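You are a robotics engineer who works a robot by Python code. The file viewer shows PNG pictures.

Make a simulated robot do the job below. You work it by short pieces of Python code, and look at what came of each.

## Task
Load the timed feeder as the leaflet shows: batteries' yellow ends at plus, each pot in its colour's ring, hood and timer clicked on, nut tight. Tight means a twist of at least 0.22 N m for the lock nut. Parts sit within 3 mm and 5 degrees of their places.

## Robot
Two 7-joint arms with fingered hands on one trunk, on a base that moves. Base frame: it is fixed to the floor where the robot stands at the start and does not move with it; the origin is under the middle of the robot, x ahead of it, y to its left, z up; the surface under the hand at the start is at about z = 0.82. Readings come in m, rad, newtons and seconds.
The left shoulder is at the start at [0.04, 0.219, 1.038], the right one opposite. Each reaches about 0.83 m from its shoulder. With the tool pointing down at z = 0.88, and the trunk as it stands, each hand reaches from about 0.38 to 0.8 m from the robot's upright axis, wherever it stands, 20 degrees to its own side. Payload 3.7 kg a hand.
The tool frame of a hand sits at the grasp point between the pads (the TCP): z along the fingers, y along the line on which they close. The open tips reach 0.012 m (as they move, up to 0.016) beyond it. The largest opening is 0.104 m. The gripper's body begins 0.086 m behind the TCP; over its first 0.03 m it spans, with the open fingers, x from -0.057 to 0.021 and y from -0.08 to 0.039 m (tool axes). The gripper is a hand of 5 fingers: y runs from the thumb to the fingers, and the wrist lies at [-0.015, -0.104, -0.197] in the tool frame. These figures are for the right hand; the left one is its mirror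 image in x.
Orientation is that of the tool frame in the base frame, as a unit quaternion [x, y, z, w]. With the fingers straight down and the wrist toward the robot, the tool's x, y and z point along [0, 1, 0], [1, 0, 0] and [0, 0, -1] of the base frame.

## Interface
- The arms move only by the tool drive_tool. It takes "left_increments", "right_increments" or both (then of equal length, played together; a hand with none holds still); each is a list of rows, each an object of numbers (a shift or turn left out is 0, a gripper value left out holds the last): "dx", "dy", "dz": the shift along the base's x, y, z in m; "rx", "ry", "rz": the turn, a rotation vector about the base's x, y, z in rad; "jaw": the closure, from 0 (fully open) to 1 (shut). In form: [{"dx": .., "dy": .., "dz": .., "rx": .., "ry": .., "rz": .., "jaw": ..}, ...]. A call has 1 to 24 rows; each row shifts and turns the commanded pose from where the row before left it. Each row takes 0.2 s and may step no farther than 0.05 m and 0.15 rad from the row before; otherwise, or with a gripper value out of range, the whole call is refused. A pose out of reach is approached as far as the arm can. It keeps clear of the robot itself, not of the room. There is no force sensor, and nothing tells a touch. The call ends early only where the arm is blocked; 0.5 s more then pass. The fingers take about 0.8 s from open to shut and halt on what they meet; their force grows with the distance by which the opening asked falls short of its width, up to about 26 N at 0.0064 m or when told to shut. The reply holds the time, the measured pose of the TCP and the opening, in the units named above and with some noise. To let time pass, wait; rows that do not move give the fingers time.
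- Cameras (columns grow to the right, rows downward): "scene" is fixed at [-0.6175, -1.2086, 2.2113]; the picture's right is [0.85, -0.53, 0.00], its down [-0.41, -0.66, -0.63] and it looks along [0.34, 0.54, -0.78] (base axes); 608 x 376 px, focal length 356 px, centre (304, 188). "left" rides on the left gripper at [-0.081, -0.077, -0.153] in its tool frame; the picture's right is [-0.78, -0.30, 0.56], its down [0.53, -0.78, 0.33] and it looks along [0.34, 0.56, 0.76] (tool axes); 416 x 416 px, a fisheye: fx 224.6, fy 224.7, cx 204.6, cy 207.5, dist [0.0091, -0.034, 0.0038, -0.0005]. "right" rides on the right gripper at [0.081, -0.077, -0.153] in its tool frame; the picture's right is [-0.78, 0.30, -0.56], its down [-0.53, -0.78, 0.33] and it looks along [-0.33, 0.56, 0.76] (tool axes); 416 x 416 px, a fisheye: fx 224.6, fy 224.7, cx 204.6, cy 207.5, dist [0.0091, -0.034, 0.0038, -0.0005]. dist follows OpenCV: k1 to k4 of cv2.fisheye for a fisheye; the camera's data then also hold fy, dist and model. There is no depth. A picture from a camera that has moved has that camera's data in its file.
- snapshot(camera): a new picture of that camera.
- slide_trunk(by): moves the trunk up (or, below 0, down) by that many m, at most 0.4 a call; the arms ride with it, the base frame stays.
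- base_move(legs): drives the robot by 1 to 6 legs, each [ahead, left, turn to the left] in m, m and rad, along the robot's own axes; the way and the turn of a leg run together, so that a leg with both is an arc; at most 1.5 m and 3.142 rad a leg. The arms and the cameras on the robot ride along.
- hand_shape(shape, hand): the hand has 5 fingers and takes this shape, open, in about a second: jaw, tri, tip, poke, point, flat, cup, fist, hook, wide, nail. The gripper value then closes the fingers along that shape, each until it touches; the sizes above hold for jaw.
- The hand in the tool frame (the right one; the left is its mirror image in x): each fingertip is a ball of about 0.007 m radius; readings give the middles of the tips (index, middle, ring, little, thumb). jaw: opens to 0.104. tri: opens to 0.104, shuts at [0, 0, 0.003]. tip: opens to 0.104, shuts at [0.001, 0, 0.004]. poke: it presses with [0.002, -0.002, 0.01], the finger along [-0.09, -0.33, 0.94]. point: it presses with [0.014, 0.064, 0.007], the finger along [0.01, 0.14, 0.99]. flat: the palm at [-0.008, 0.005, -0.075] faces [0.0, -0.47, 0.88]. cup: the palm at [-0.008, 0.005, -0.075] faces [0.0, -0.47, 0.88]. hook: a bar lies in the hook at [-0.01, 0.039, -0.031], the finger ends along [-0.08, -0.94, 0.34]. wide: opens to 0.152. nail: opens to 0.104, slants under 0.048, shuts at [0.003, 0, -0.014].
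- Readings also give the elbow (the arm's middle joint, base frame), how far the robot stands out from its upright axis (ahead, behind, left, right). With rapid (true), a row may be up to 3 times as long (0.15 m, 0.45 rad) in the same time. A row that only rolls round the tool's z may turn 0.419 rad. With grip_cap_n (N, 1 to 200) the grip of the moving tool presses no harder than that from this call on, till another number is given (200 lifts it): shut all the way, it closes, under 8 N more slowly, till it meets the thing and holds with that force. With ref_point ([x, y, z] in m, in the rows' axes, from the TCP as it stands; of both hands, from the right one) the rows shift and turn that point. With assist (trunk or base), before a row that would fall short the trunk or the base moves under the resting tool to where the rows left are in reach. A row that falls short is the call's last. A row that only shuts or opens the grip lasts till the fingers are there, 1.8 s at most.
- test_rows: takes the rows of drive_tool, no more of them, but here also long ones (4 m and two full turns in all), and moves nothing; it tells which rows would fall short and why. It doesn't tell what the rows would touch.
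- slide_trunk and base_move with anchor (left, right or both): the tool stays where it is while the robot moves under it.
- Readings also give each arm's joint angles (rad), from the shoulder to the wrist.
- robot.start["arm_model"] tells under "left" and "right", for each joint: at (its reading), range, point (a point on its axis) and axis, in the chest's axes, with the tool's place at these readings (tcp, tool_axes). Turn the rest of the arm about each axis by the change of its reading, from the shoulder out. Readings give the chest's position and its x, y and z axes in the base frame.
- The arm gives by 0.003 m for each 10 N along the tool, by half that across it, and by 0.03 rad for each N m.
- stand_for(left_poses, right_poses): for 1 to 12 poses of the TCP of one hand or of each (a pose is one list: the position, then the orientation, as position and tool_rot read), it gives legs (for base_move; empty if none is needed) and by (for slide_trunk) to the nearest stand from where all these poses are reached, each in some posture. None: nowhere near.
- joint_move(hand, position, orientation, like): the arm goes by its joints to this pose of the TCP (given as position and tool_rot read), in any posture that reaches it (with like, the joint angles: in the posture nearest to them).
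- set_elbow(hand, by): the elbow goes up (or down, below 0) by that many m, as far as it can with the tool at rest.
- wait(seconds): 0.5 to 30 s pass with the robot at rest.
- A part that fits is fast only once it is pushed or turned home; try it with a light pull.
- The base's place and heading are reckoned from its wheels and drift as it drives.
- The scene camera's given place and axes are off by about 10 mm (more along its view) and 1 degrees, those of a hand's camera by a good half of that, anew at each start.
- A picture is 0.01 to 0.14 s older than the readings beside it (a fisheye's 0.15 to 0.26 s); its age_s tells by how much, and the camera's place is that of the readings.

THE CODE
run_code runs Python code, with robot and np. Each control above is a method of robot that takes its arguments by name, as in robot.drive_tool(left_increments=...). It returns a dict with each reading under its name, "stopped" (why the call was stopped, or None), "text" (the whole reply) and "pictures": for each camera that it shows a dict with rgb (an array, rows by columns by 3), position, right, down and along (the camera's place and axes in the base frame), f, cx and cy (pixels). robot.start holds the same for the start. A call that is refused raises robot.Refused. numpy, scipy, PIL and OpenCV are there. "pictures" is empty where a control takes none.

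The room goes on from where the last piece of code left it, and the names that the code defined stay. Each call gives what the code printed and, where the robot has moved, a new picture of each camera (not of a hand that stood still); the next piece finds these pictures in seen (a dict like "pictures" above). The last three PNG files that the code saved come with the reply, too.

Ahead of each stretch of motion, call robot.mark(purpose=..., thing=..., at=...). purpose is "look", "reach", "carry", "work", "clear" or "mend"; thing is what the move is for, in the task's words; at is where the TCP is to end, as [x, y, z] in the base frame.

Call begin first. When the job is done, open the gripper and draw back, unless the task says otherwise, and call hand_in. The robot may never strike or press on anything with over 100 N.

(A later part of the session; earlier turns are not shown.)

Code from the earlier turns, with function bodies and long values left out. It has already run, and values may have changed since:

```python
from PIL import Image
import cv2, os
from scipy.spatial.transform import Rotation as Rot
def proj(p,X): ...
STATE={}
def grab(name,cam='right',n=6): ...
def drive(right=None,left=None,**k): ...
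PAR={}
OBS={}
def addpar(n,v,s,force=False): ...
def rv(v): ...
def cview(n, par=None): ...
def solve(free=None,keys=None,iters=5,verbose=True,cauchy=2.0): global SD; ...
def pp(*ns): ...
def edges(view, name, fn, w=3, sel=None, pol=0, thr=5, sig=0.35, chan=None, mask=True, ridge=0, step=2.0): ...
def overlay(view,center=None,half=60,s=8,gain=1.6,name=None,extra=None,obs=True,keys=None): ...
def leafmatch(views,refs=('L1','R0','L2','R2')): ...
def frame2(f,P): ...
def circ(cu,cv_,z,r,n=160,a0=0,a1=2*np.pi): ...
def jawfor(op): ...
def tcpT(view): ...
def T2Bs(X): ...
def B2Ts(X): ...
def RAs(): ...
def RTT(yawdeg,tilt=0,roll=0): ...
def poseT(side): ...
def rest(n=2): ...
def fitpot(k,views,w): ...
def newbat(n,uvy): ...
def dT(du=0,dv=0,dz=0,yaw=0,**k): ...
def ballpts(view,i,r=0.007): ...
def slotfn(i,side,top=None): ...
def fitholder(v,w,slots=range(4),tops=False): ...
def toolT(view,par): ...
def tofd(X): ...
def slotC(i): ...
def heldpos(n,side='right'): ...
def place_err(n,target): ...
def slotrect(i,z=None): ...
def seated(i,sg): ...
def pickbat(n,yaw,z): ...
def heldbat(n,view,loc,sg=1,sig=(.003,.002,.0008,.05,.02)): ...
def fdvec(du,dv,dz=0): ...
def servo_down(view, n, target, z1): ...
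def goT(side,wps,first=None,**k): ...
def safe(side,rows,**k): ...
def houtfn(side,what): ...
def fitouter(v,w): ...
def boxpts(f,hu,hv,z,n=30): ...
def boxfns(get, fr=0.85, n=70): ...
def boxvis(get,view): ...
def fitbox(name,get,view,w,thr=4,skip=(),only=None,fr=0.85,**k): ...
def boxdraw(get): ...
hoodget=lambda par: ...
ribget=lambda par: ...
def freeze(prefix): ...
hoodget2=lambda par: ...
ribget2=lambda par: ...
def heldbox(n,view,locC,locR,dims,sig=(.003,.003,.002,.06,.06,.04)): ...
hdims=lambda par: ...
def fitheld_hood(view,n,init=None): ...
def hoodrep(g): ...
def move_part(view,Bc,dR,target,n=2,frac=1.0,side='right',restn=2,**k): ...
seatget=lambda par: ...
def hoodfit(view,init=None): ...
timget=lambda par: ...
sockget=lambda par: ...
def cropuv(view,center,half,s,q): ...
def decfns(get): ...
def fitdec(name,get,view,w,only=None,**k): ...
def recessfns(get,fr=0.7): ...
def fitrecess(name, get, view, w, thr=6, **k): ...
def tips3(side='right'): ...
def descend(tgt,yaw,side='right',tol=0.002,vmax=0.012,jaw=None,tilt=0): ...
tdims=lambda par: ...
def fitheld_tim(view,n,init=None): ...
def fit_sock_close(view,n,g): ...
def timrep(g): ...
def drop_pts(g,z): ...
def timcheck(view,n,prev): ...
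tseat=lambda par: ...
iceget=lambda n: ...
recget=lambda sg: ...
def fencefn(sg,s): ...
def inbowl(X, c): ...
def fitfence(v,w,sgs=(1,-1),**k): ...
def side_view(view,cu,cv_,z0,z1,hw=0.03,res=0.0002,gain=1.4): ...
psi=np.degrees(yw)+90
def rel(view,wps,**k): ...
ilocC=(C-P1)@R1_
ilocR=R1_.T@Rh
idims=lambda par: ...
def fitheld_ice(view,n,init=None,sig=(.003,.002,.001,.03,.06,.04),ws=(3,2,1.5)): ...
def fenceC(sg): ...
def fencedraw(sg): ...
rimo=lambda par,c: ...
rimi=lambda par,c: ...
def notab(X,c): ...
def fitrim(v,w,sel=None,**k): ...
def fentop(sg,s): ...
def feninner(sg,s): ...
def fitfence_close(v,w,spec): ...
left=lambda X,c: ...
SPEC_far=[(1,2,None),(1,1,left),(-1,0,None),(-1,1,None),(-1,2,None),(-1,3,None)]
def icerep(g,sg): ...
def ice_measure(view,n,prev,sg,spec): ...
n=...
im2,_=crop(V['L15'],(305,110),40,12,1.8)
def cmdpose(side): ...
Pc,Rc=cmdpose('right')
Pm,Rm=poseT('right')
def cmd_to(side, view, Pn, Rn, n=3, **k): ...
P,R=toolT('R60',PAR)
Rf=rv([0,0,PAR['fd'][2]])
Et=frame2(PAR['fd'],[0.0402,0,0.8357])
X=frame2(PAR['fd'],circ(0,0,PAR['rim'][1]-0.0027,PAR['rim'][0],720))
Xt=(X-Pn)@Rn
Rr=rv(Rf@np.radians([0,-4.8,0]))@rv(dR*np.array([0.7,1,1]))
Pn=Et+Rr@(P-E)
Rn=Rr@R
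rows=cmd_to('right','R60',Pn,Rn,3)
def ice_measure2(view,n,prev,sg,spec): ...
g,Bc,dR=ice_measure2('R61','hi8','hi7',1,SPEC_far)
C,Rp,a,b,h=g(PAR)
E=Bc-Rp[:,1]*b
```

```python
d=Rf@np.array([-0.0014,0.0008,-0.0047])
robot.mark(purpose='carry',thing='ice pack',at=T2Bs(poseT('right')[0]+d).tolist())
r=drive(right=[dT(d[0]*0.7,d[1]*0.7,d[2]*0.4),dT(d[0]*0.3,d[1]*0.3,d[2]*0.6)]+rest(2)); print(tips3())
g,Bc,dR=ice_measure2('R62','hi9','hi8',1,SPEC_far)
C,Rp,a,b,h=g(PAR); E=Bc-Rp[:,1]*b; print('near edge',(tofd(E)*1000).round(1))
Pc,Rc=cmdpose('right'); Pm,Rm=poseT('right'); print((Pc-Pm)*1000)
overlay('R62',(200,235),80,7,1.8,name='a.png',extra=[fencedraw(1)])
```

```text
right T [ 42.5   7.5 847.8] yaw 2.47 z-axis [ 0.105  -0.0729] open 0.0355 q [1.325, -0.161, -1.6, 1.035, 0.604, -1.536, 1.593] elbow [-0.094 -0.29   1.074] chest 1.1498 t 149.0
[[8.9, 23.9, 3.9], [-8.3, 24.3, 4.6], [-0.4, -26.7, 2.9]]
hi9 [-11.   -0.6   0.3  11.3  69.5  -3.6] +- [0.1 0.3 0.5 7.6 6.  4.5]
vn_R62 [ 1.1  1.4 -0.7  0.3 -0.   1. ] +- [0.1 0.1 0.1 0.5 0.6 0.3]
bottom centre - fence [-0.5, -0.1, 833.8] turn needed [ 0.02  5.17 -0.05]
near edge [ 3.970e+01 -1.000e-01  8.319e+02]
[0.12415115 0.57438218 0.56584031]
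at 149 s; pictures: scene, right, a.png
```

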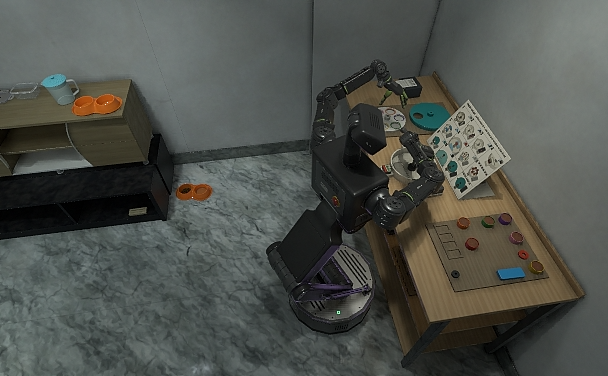

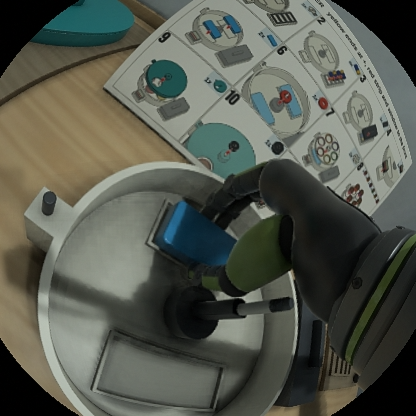

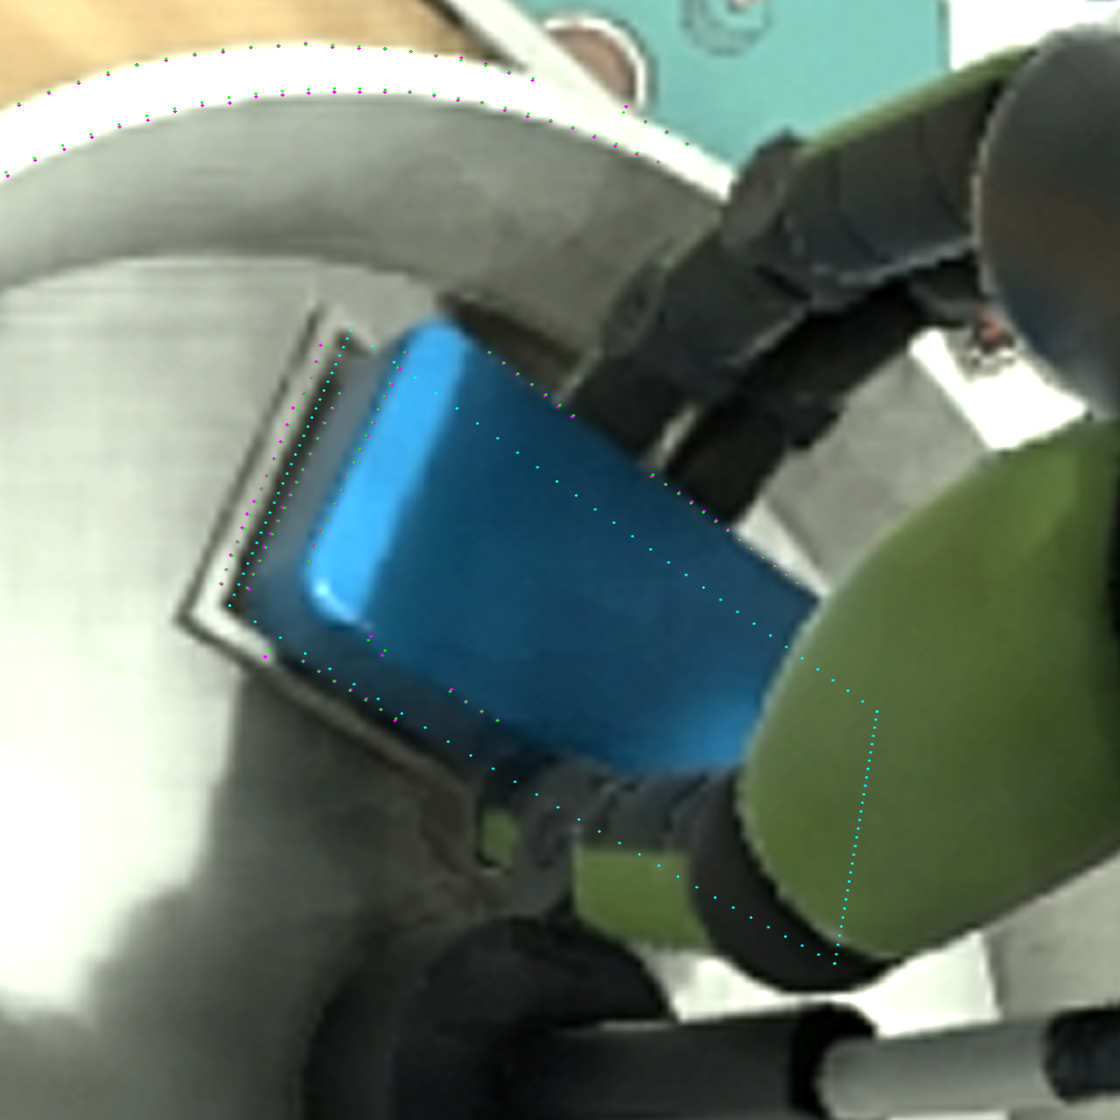

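```python
P0=poseT('right')[0]
robot.mark(purpose='clear',thing='ice pack',at=T2Bs(P0+np.array([0.004,0,0.06])).tolist())
r=drive(right=[{'jaw':jawfor(0.042)},dT(0,0,0.003,jaw=jawfor(0.046)),dT(0.0005,0,0.007),dT(0.001,0,0.014,jaw=jawfor(0.05)),dT(0.0015,0,0.02),dT(0.001,0,0.016)]+rest(2))
grab('R63')
for w in (3,2,1.5):
    fitrim('R63',w); leafmatch(['R63']); fitfence_close('R63',min(w,2.5),SPEC_far); solve(free=lambda m:m in('vn_R63','fd'),verbose=False)
pp('fd','vn_R63')
pp('ice1','ice2','idim')
overlay('R63',fenceC(1)+np.array([0,0,0.84]),65,8,1.8,name='a.png',extra=[fencedraw(1)])
```

```text
right T [ 46.1   7.5 908.4] yaw 2.40 z-axis [ 0.104  -0.0739] open 0.0501 q [1.429, -0.143, -1.539, 1.086, 0.674, -1.618, 1.539] elbow [-0.086 -0.294  1.106] chest 1.1477 t 151.3
fd [-17.5  -7.3  43.9] +- [0.  0.  0.5]
vn_R63 [ 1.4  0.8 -0.  -1.1  1.7  0. ] +- [0.2 0.2 0.1 0.6 0.8 0.4]
ice1 [  49.3 -574.8 -271.7] +- 
ice2 [ 176.2 -639.7  -39.7] +- 
idim [ 50.5  20.6 847.2 832. ] +-
at 151 s; pictures: scene, right, a.png
```

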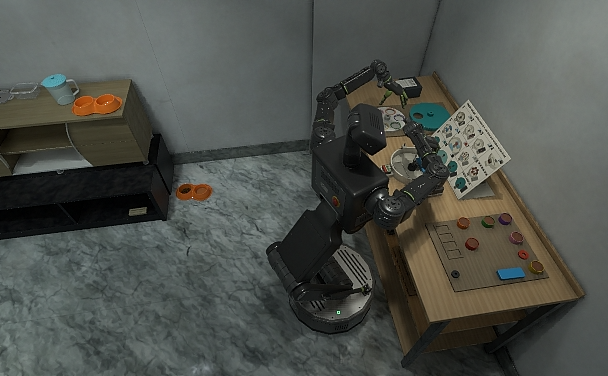

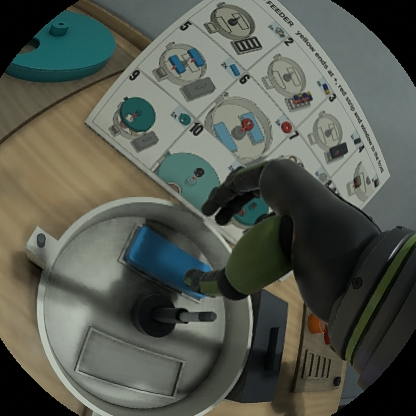

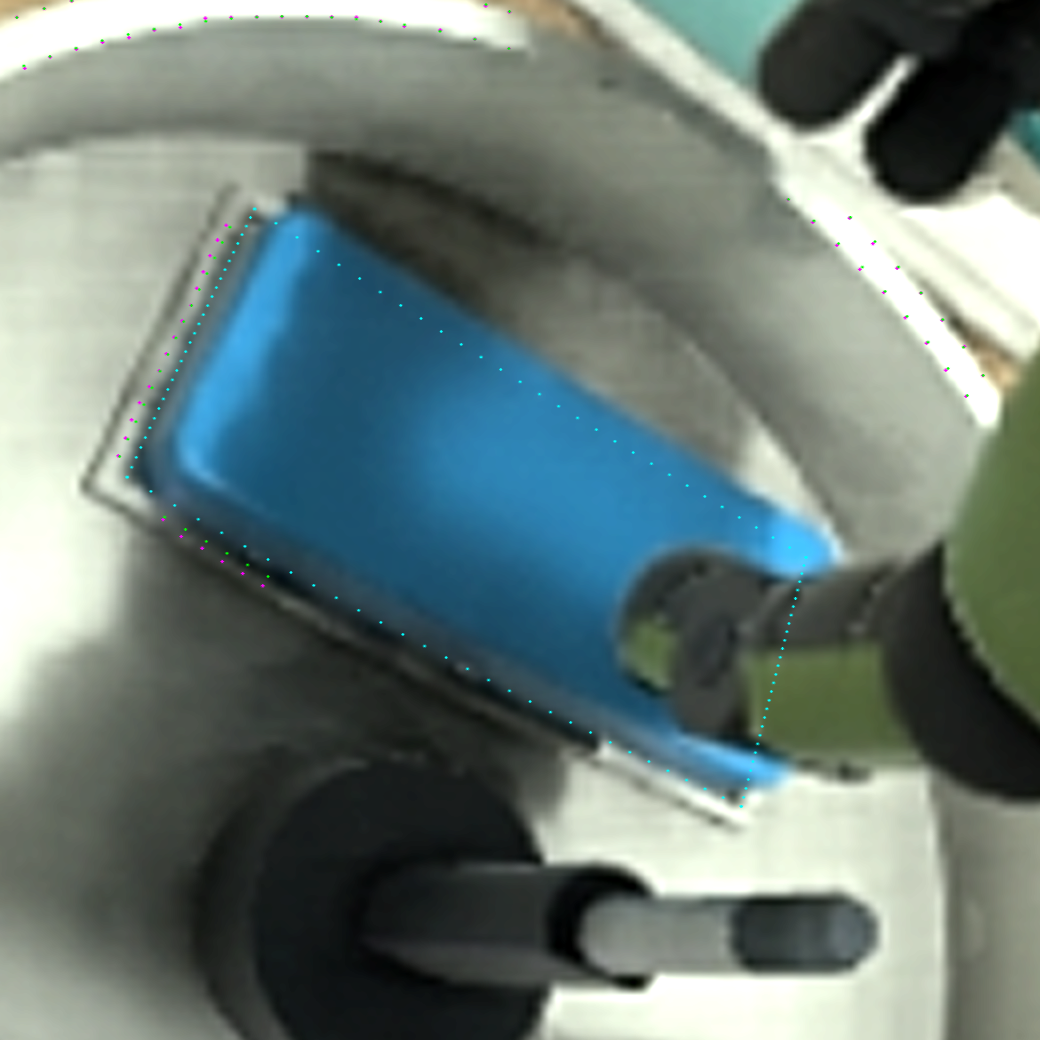

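```python
grab('L16','left')
for w in (3,2,1.5):
    fitrim('L16',w); leafmatch(['L16']); solve(free=lambda m:m=='vn_L16',verbose=False)
def icein(sg,n):
    addpar(n,[0,0,0,0,0,0],[.002,.002,.002,.05,.05,.03],force=True)
    def get(par):
        h=par[n]; Rf=rv([0,0,par['fd'][2]])
        return (frame2(par['fd'],[sg*par['fen'][0]+h[0],h[1],0.8315+0.0152+h[2]]),Rf@rv(h[3:])@rv([0,0,np.pi/2]),par['idim'][0],par['idim'][1],0.0152)
    return get
g1=icein(1,'pk1')
ex=boxdraw(g1)
im1=overlay('R63',fenceC(1)+np.array([0,0,0.84]),55,8,1.8,extra=ex,obs=False)
im2=overlay('L16',fenceC(1)+np.array([0,0,0.84]),27.5,16,1.5,extra=ex,obs=False)
print(im1.shape,im2.shape)
n=min(im1.shape[0],im2.shape[0]); Image.fromarray(np.hstack([im1[:n],im2[:n]])).save('a.png')
psi=-92.3; xh=RTT(psi)[:,0]
G2=np.r_[PAR['ice2'][:2],0]-0.018*xh; print(G2)
rows=goT('right',[(0.05,-0.005,0.95,0),(0.075,-0.12,0.975,-15),(0.13,-0.45,0.965,-65),(G2[0],G2[1]+0.004,0.915,psi),(G2[0],G2[1],0.885,psi)],vmax=0.048,jaw={2:jawfor(0.058)})
print(len(rows)); print(robot.test_rows(right_increments=rows)['text'])
```

```text
Traceback (most recent call last):
  File "code99", line 13, in <module>
    im2=overlay('L16',fenceC(1)+np.array([0,0,0.84]),27.5,16,1.5,extra=ex,obs=False)
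  File "code13", line 117, in overlay
    im,(x0,y0)=crop(V[view],center,half,s,gain)
               ~~~~^^^^^^^^^^^^^^^^^^^^^^^^^^^^
  File "code12", line 7, in crop
    im=cv2.warpAffine(p['rgb'],M,(2*half*s,2*half*s),flags=cv2.INTER_CUBIC|cv2.WARP_INVERSE_MAP)
cv2.error: OpenCV(4.12.0) :-1: error: (-5:Bad argument) in function 'warpAffine'
> Overload resolution failed:
>  - Can't parse 'dsize'. Sequence item with index 0 has a wrong type
>  - Can't parse 'dsize'. Sequence item with index 0 has a wrong type
at 151 s; pictures: none, as the robot has not moved
```

```python
im2=overlay('L16',fenceC(1)+np.array([0,0,0.84]),31,14,1.5,extra=ex,obs=False)
n=min(im1.shape[0],im2.shape[0]); Image.fromarray(np.hstack([im1[:n],im2[:n]])).save('a.png')
psi=-92.3; xh=RTT(psi)[:,0]
G2=np.r_[PAR['ice2'][:2],0]-0.018*xh; print(G2)
rows=goT('right',[(0.05,-0.005,0.95,0),(0.075,-0.12,0.975,-15),(0.13,-0.45,0.965,-65),(G2[0],G2[1]+0.004,0.915,psi),(G2[0],G2[1],0.885,psi)],vmax=0.048,jaw={2:jawfor(0.058)})
print(len(rows)); print(robot.test_rows(right_increments=rows)['text'])
```

```text
[ 0.15821664 -0.63894274  0.        ]
20
every row is in reach
right fingertips at the last pose, as now bent (base frame): [[0.43, -1.109, 0.881], [0.415, -1.102, 0.881], [0.416, -1.059, 0.941], [0.405, -1.053, 0.947], [0.449, -1.046, 0.882]]
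at 151 s; pictures: scene, a.png
```

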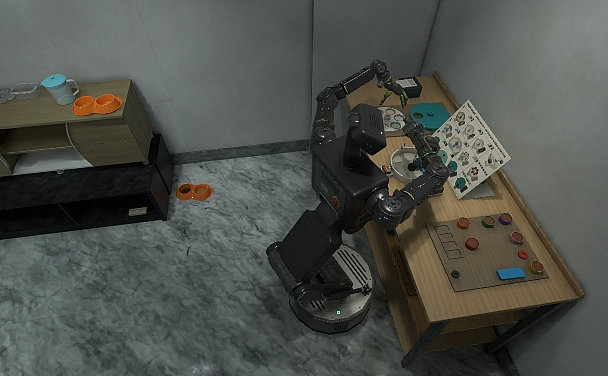

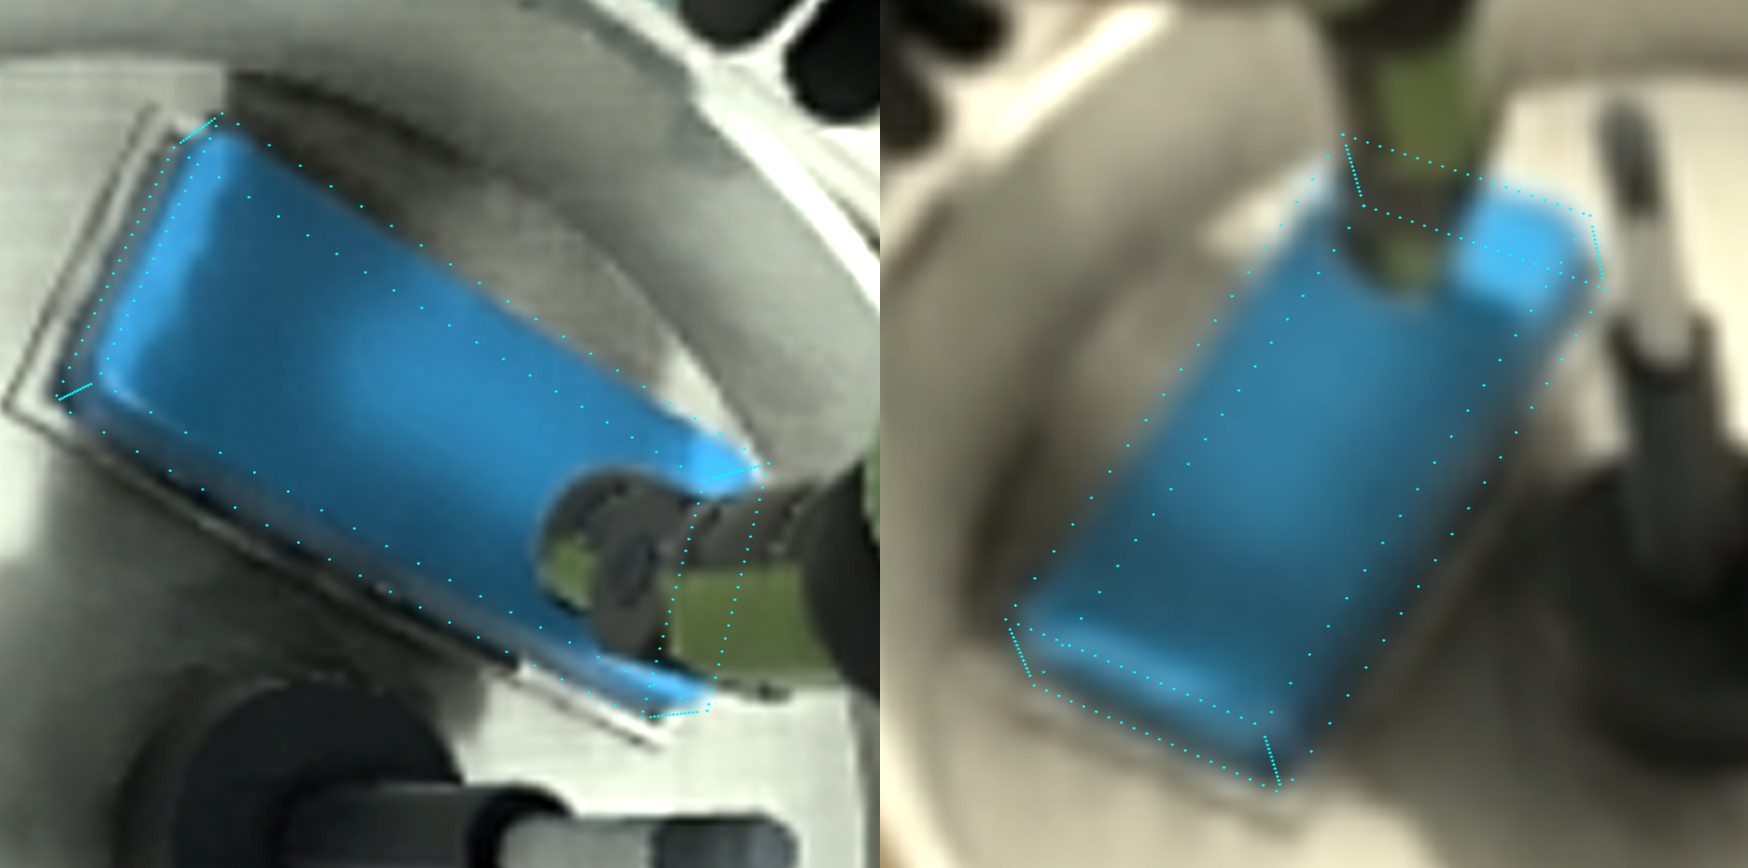

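```python
robot.mark(purpose='reach',thing='ice pack',at=T2Bs([G2[0],G2[1],0.845]).tolist())
r=drive(right=rows+rest(2)); print(tips3())
grab('R64')
g2=iceget('ice2')
overlay('R64',name='a.png',extra=boxdraw(g2),gain=1.3)
```

```text
right T [ 156.5 -636.3  883.6] yaw -92.17 z-axis [ 0.0025 -0.0056] open 0.0573 q [1.702, 1.134, -1.977, 1.374, 1.168, -1.703, 2.246] elbow [-0.1   -0.676  1.158] chest 1.1468 t 156.5
[[9.1, 36.4, 4.3], [-8.6, 36.3, 3.3], [-0.5, -37.4, 3.0]]
at 157 s; pictures: scene, right, a.png
```

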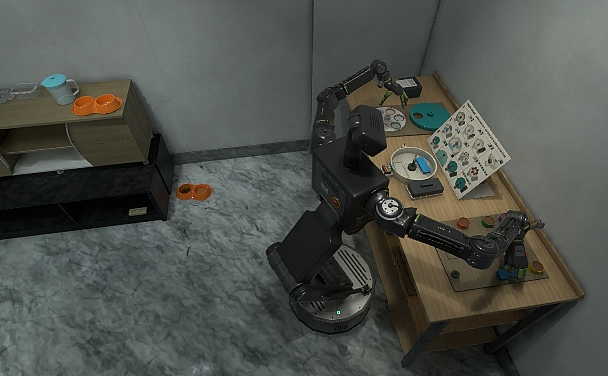

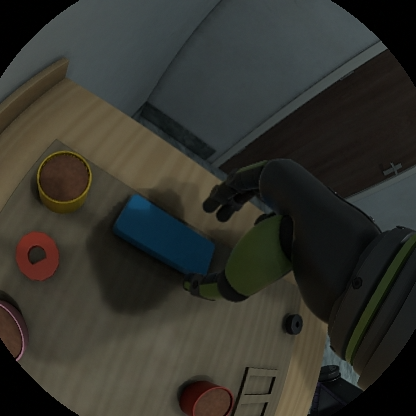

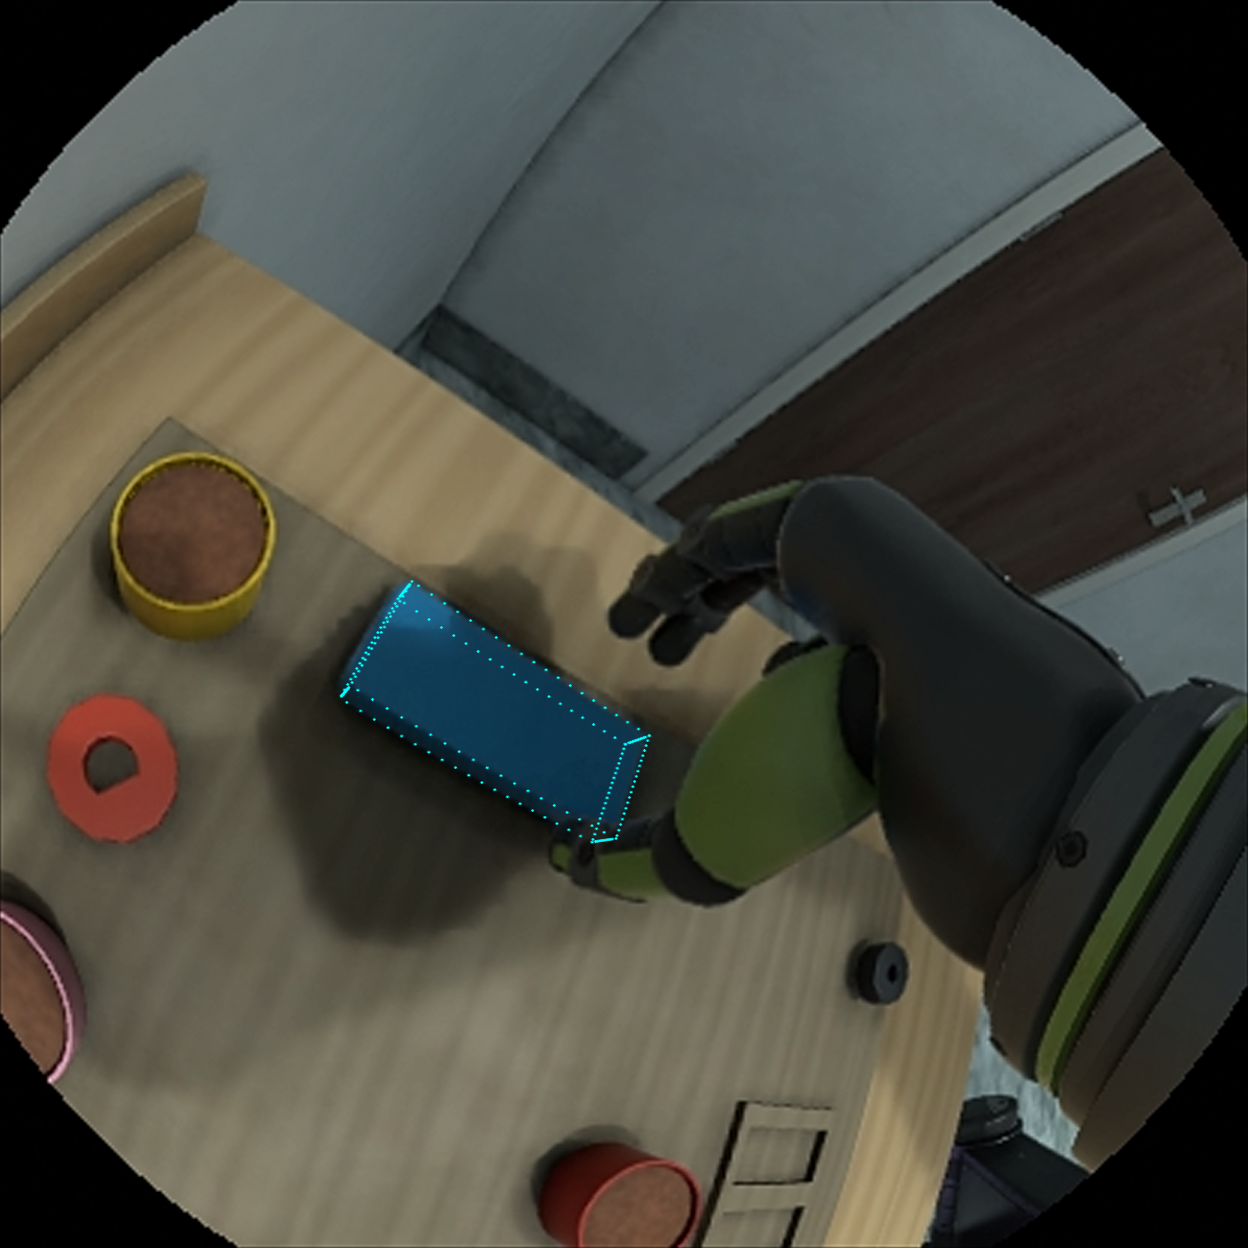

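```python
OBS.clear()
addpar('ice2',PAR['ice2'].copy(),[.002,.002,.02],force=True)
for w in (3,2,1.5):
    fitbox('ice2',g2,'R64',w,thr=3,chan=[-0.8,0,0.8],only=('t0','t1','t2','t3','b2','b3')); solve(free=lambda m:m=='ice2',verbose=False)
pp('ice2')
overlay('R64',np.r_[PAR['ice2'][:2],0.84],65,8,2.2,name='a.png')
print(toolT('R64',PAR)[0]*1000, cmdpose('right')[0]*1000)
print(ilocC,ilocR); pp('pdim','pot_yellow')
```

```text
ice2 [ 177.2 -639.7  -39.4] +- [0.1 0.1 2.2]
[ 156.47991329 -636.29223766  883.57237493] [ 158.85690502 -638.54624711  884.83486393]
[-0.0122347  -0.0008     -0.00204678] [[-0.99980709 -0.00196159 -0.0031069 ]
 [-0.00187014  1.00015881  0.00142401]
 [ 0.00321668  0.0013174  -0.9999663 ]]
pdim [ 24.4  25.  858.2 832.9] +- 
pot_yellow [ 290. -627.] +-
at 157 s; pictures: scene, a.png
```

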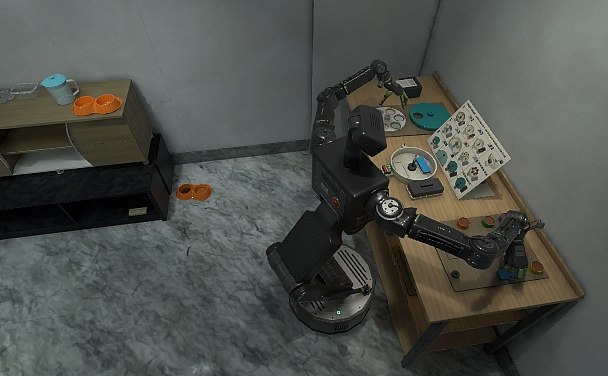

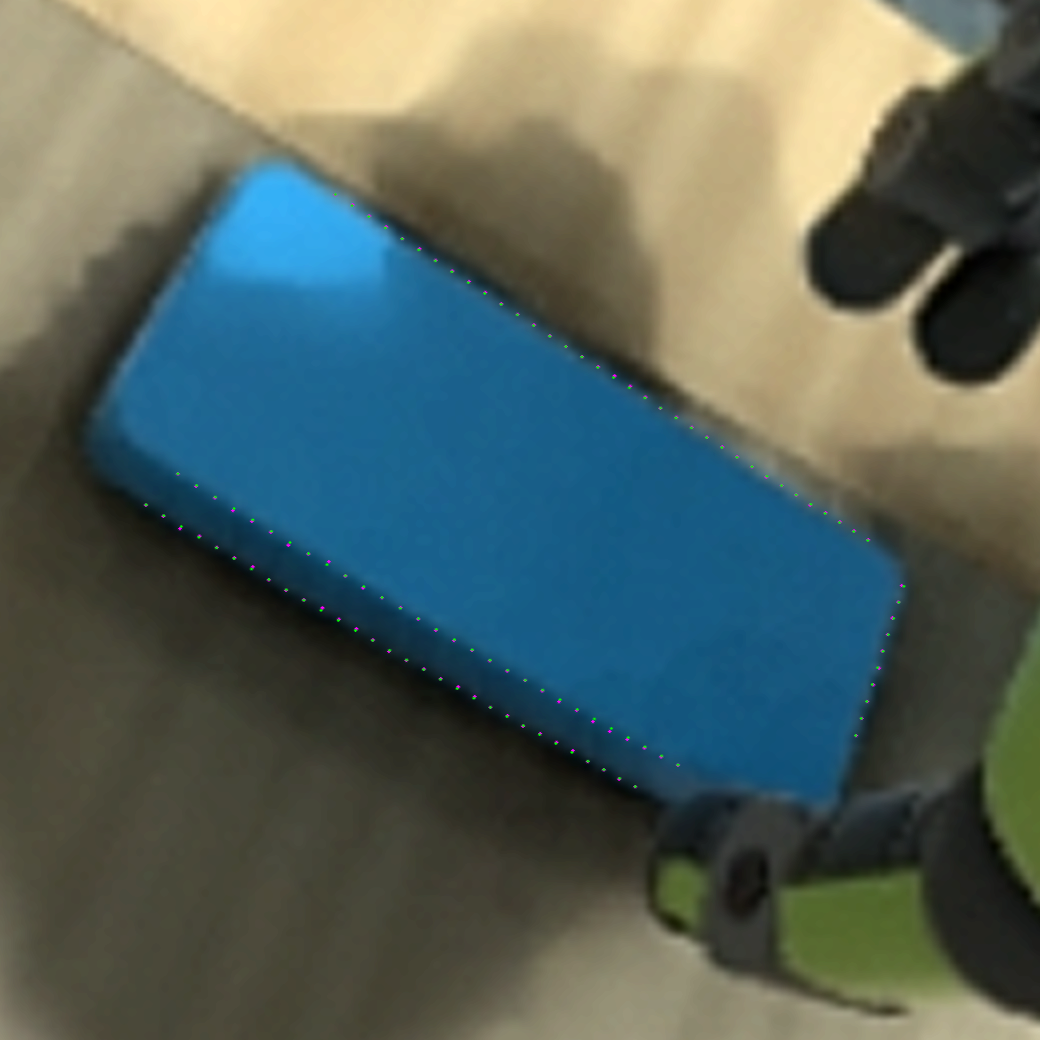

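```python
tgt=np.r_[PAR['ice2'][:2],0.8457]-0.018*xh+0.0008*RTT(psi)[:,1]; print(tgt)
corr=descend(tgt,psi,jaw=jawfor(0.054),tol=0.0015); print(corr)
```

```text
[ 0.15913346 -0.6397292   0.8457    ]
right T [ 160.1 -640.9  845.7] yaw -92.25 z-axis [ 0.002  -0.0071] open 0.0532 q [1.606, 1.107, -1.977, 1.309, 1.162, -1.613, 2.262] elbow [-0.098 -0.665  1.148] chest 1.1468 t 157.8
err [-1.   1.2  0. ]
[]
at 158 s; pictures: scene, right
```

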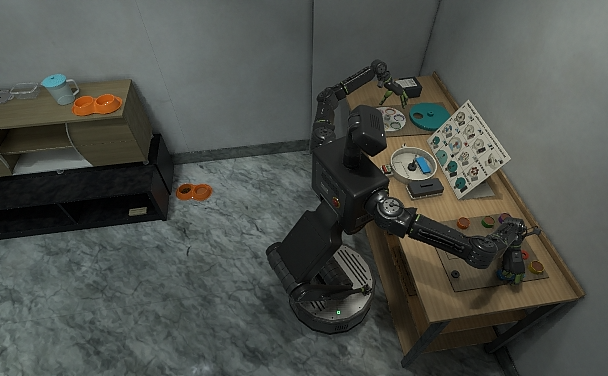

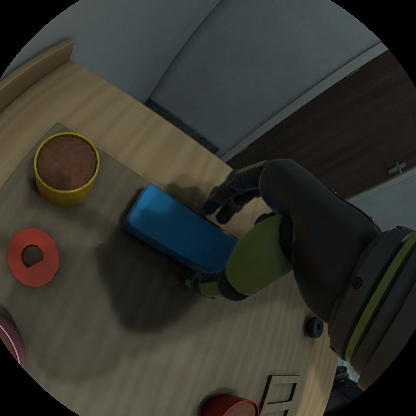

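```python
grab('R65')
r=drive(right=[{'jaw':jawfor(0.031)}]+rest(1),grip_cap_n=15); print(tips3())
robot.mark(purpose='carry',thing='ice pack',at=T2Bs(frame2(PAR['fd'],[-0.06,-0.018,0.847])).tolist())
r=drive(right=[dT(0,0,0.006),dT(0,0,0.012),dT(0,0,0.012)]+rest(2)); print(tips3())
grab('R66')
P,R=toolT('R65',PAR); C,Rp=g2(PAR)[:2]
ilocC=R.T@(C-P); ilocR=Rot.from_matrix(R.T@Rp).as_matrix(); print(ilocC,ilocR.round(3))
g=heldbox('hj0','R66',ilocC,ilocR,idims)
overlay('R66',(185,230),70,8,2.2,name='a.png',extra=boxdraw(g))
```

```text
right T [ 160.2 -640.9  845.8] yaw -92.23 z-axis [ 0.0024 -0.0069] open 0.0345 q [1.606, 1.108, -1.977, 1.309, 1.162, -1.613, 2.262] elbow [-0.098 -0.665  1.148] chest 1.1468 t 159.5
[[9.2, 24.7, 4.4], [-8.7, 24.8, 4.7], [1.4, -26.9, 3.0]]
right T [ 161.2 -641.3  876.7] yaw -92.15 z-axis [ 0.0021 -0.0051] open 0.0343 q [1.67, 1.129, -1.972, 1.337, 1.162, -1.67, 2.234] elbow [-0.102 -0.673  1.157] chest 1.1496 t 160.7
[[9.2, 24.7, 4.4], [-8.7, 24.8, 4.7], [1.4, -26.9, 3.0]]
Traceback (most recent call last):
  File "code104", line 6, in <module>
    P,R=toolT('R65',PAR); C,Rp=g2(PAR)[:2]
        ~~~~~^^^^^^^^^^^
  File "code34", line 5, in toolT
    vn=par['vn_'+view]; Rc=camR(p); dR=Rc@rv(vn[3:])@Rc.T; Pt=p['position']+Rc@vn[:3]+dR@(Pt-p['position']); Rt=dR@Rt
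       ~~~^^^^^^^^^^^^
KeyError: 'vn_R65'
at 161 s; pictures: scene, right
```

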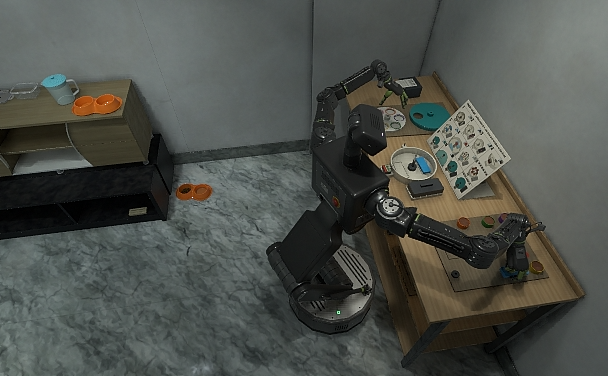

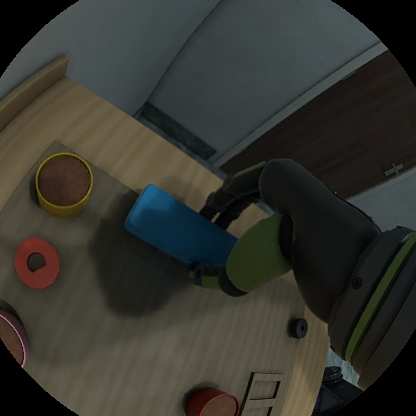

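```python
cview('R65')
P,R=toolT('R65',PAR); C,Rp=g2(PAR)[:2]
ilocC=R.T@(C-P); ilocR=Rot.from_matrix(R.T@Rp).as_matrix(); print(ilocC,ilocR.round(3))
g=heldbox('hj0','R66',ilocC,ilocR,idims)
def fitheld2(view,n,init=None,sig=(.002,.002,.001,.03,.06,.03),ws=(3,2,1.5)):
    g=heldbox(n,view,ilocC,ilocR,idims,sig=sig)
    if init is not None: addpar(n,init.copy(),sig,force=True)
    F=boxfns(g,0.85); ch=[-0.8,0,0.8]
    for w in ws:
        edges(view,n+'tf',F['t3'],w=w,thr=4,chan=ch,mask=False,sel=lambda X,c:(proj(c,X)[:,0]<198))
        edges(view,n+'tf2',F['t3'],w=w,thr=4,chan=ch,mask=False,sel=lambda X,c:(proj(c,X)[:,0]>219)&(proj(c,X)[:,0]<234))
        edges(view,n+'bl',F['b2'],w=min(w,2),thr=3,chan=ch,sel=lambda X,c:(proj(c,X)[:,0]<185))
        edges(view,n+'tl',F['t2'],w=min(w,2),thr=3,chan=ch,sel=lambda X,c:(proj(c,X)[:,0]<185))
        edges(view,n+'te',F['t0'],w=w,thr=4,chan=ch)
        solve(free=lambda m:m==n,verbose=False)
    pp(n); return g
F=boxfns(g,0.85)
for k in F: print(k,proj(cview('R66'),F[k](PAR,None)).mean(0).round())
overlay('R66',(185,230),70,8,2.2,name='a.png',extra=boxdraw(g))
```

```text
[ 0.01697663 -0.00190555 -0.00156017] [[ 1.     0.     0.002]
 [ 0.    -1.     0.007]
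 [ 0.002 -0.007 -1.   ]]
t0 [140. 200.]
b0 [134. 207.]
t1 [235. 261.]
b1 [225. 263.]
t2 [183. 254.]
b2 [174. 257.]
t3 [199. 213.]
b3 [190. 219.]
v0 [126. 224.]
v1 [148. 185.]
v2 [235. 243.]
v3 [225. 282.]
at 161 s; pictures: a.png
```

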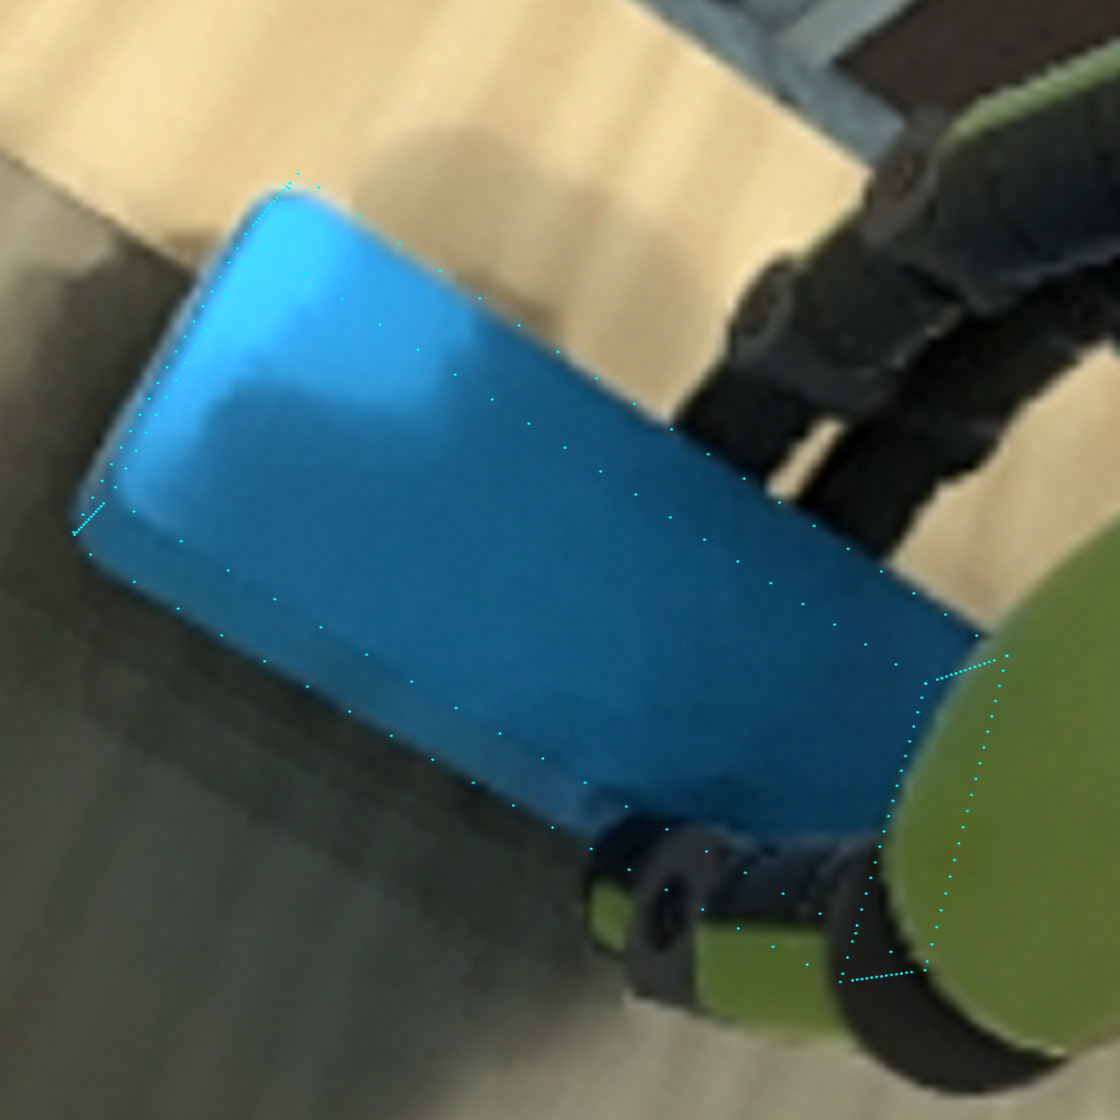

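```python
g=fitheld2('R66','hj0')
fy=np.degrees(PAR['fd'][2]); Hn=frame2(PAR['fd'],[-0.0608,-0.017,0.895]); print(Hn,fy)
rows=goT('right',[(0.15,-0.60,0.92,-88),(0.09,-0.40,0.945,-50),(-0.04,-0.17,0.945,-10),(Hn[0]-0.004,Hn[1]-0.02,0.925,fy),(Hn[0],Hn[1],Hn[2],fy)],vmax=0.046)
print(len(rows))
r=safe('right',rows+rest(2)); print(tips3())
grab('R67'); grab('L17','left')
overlay('R67',name='a.png',gain=1.3,extra=[fencedraw(-1)])
```

```text
hj0 [ 18.6  -1.3  -0.9  13.3 -32.3  -3.8] +- [ 0.1  0.2  0.7 24.4 10.1  6.1]
[-0.07753033 -0.02693215  0.895     ] 2.5179505671308657
18
right T [-78.4 -29.6 894.5] yaw 2.21 z-axis [-0.0027 -0.0016] open 0.0346 q [1.604, -0.063, -1.772, 1.602, 1.018, -1.656, 2.044] elbow [-0.067 -0.314  1.153] chest 1.1456 t 165.5
[[9.2, 24.7, 4.4], [-8.7, 24.8, 4.7], [1.4, -26.9, 3.0]]
at 166 s; pictures: scene, right, a.png
```

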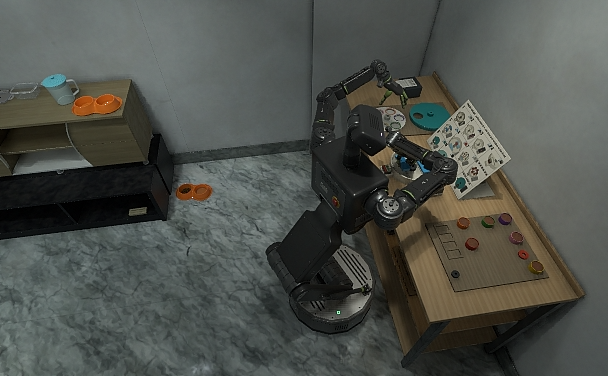

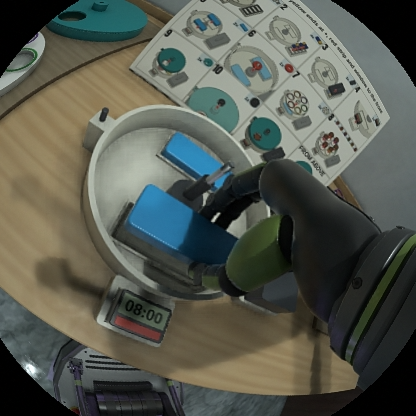

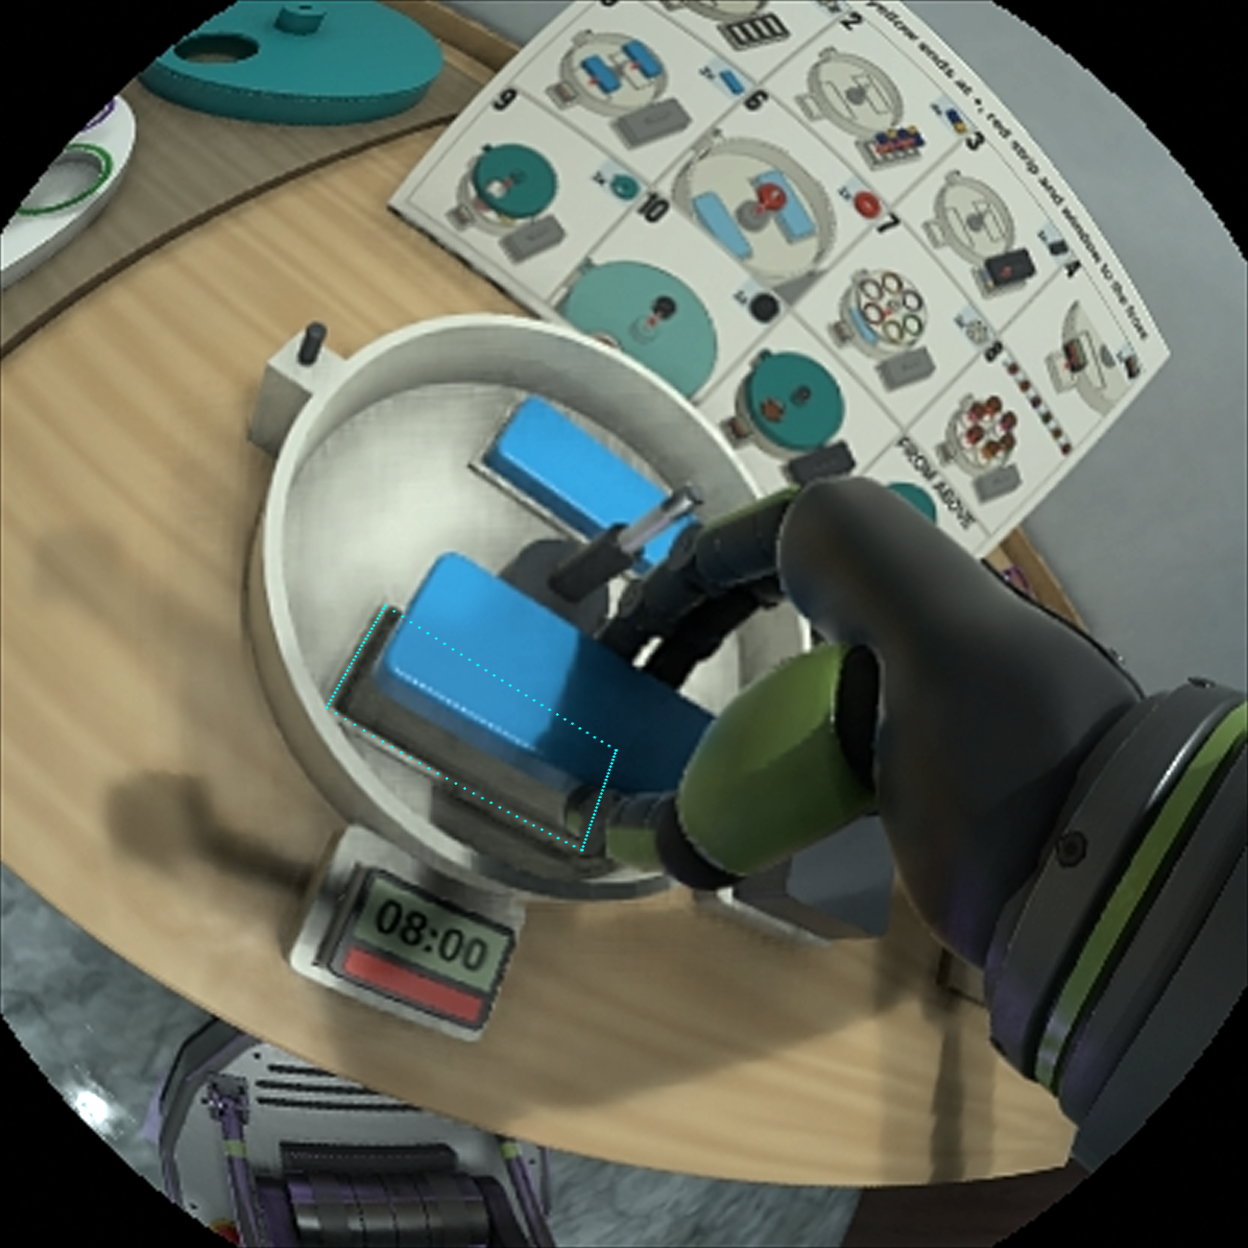

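```python
def notpack(g,view):
    def sel(X,c):
        pts=np.concatenate([proj(c,x) for x in boxdraw(g)]).astype(np.float32); hull=cv2.convexHull(pts)
        return np.array([cv2.pointPolygonTest(hull,(float(a),float(b)),True)<-3 for a,b in proj(c,X)])
    return sel
def ice_m(view,n,prev,lview=None):
    OBS.clear()
    g=fitheld2(view,n,PAR[prev],sig=(.001,.001,.0007,.02,.03,.02),ws=(2,1.5)); s=notpack(g,view)
    for w in (3,2,1.5):
        fitrim(view,w,sel=s); leafmatch([view]); fitfence_close(view,min(w,2),[(1,2,s),(1,1,s),(-1,2,s),(-1,1,s)]); 
        if lview: fitrim(lview,w); leafmatch([lview])
        solve(free=lambda m:m in('vn_'+view,n,'vn_%s'%lview),verbose=False)
    if lview:
        for w in (2.5,1.5):
            fitbox(n+'L',g,lview,w,thr=5,chan=[-0.8,0,0.8],only=('t2','t3','b0','b2','b3'),mask=False,sig=0.5)
            solve(free=lambda m:m in('vn_'+view,n,'vn_%s'%lview),verbose=False)
    pp('vn_'+view,n); Bc,dR=icerep(g,-1); return g,Bc,dR
g,Bc,dR=ice_m('R67','hj1','hj0','L17')
overlay('R67',(175,200),110,5,1.5,name='a.png',extra=[fencedraw(-1)])
overlay('L17',g(PAR)[0],45,11,1.5,name='b.png',extra=boxdraw(g))
```

```text
hj1 [ 18.8  -1.2  -0.  -17.8 -36.5 -10.8] +- [0.1 0.2 0.4 5.8 9.7 5.3]
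vn_R67 [-1.6 -0.1 -1.9 -1.3 -1.1  1.4] +- [0.2 0.2 0.2 0.9 0.8 0.5]
hj1 [ 18.7  -1.2   0.1 -21.9 -32.  -12.7] +- [0.1 0.2 0.3 5.5 8.9 4.6]
bottom centre - fence [-3.6, 0.5, 879.6] turn needed [ 1.95  0.71 -0.32]
at 166 s; pictures: a.png, b.png
```

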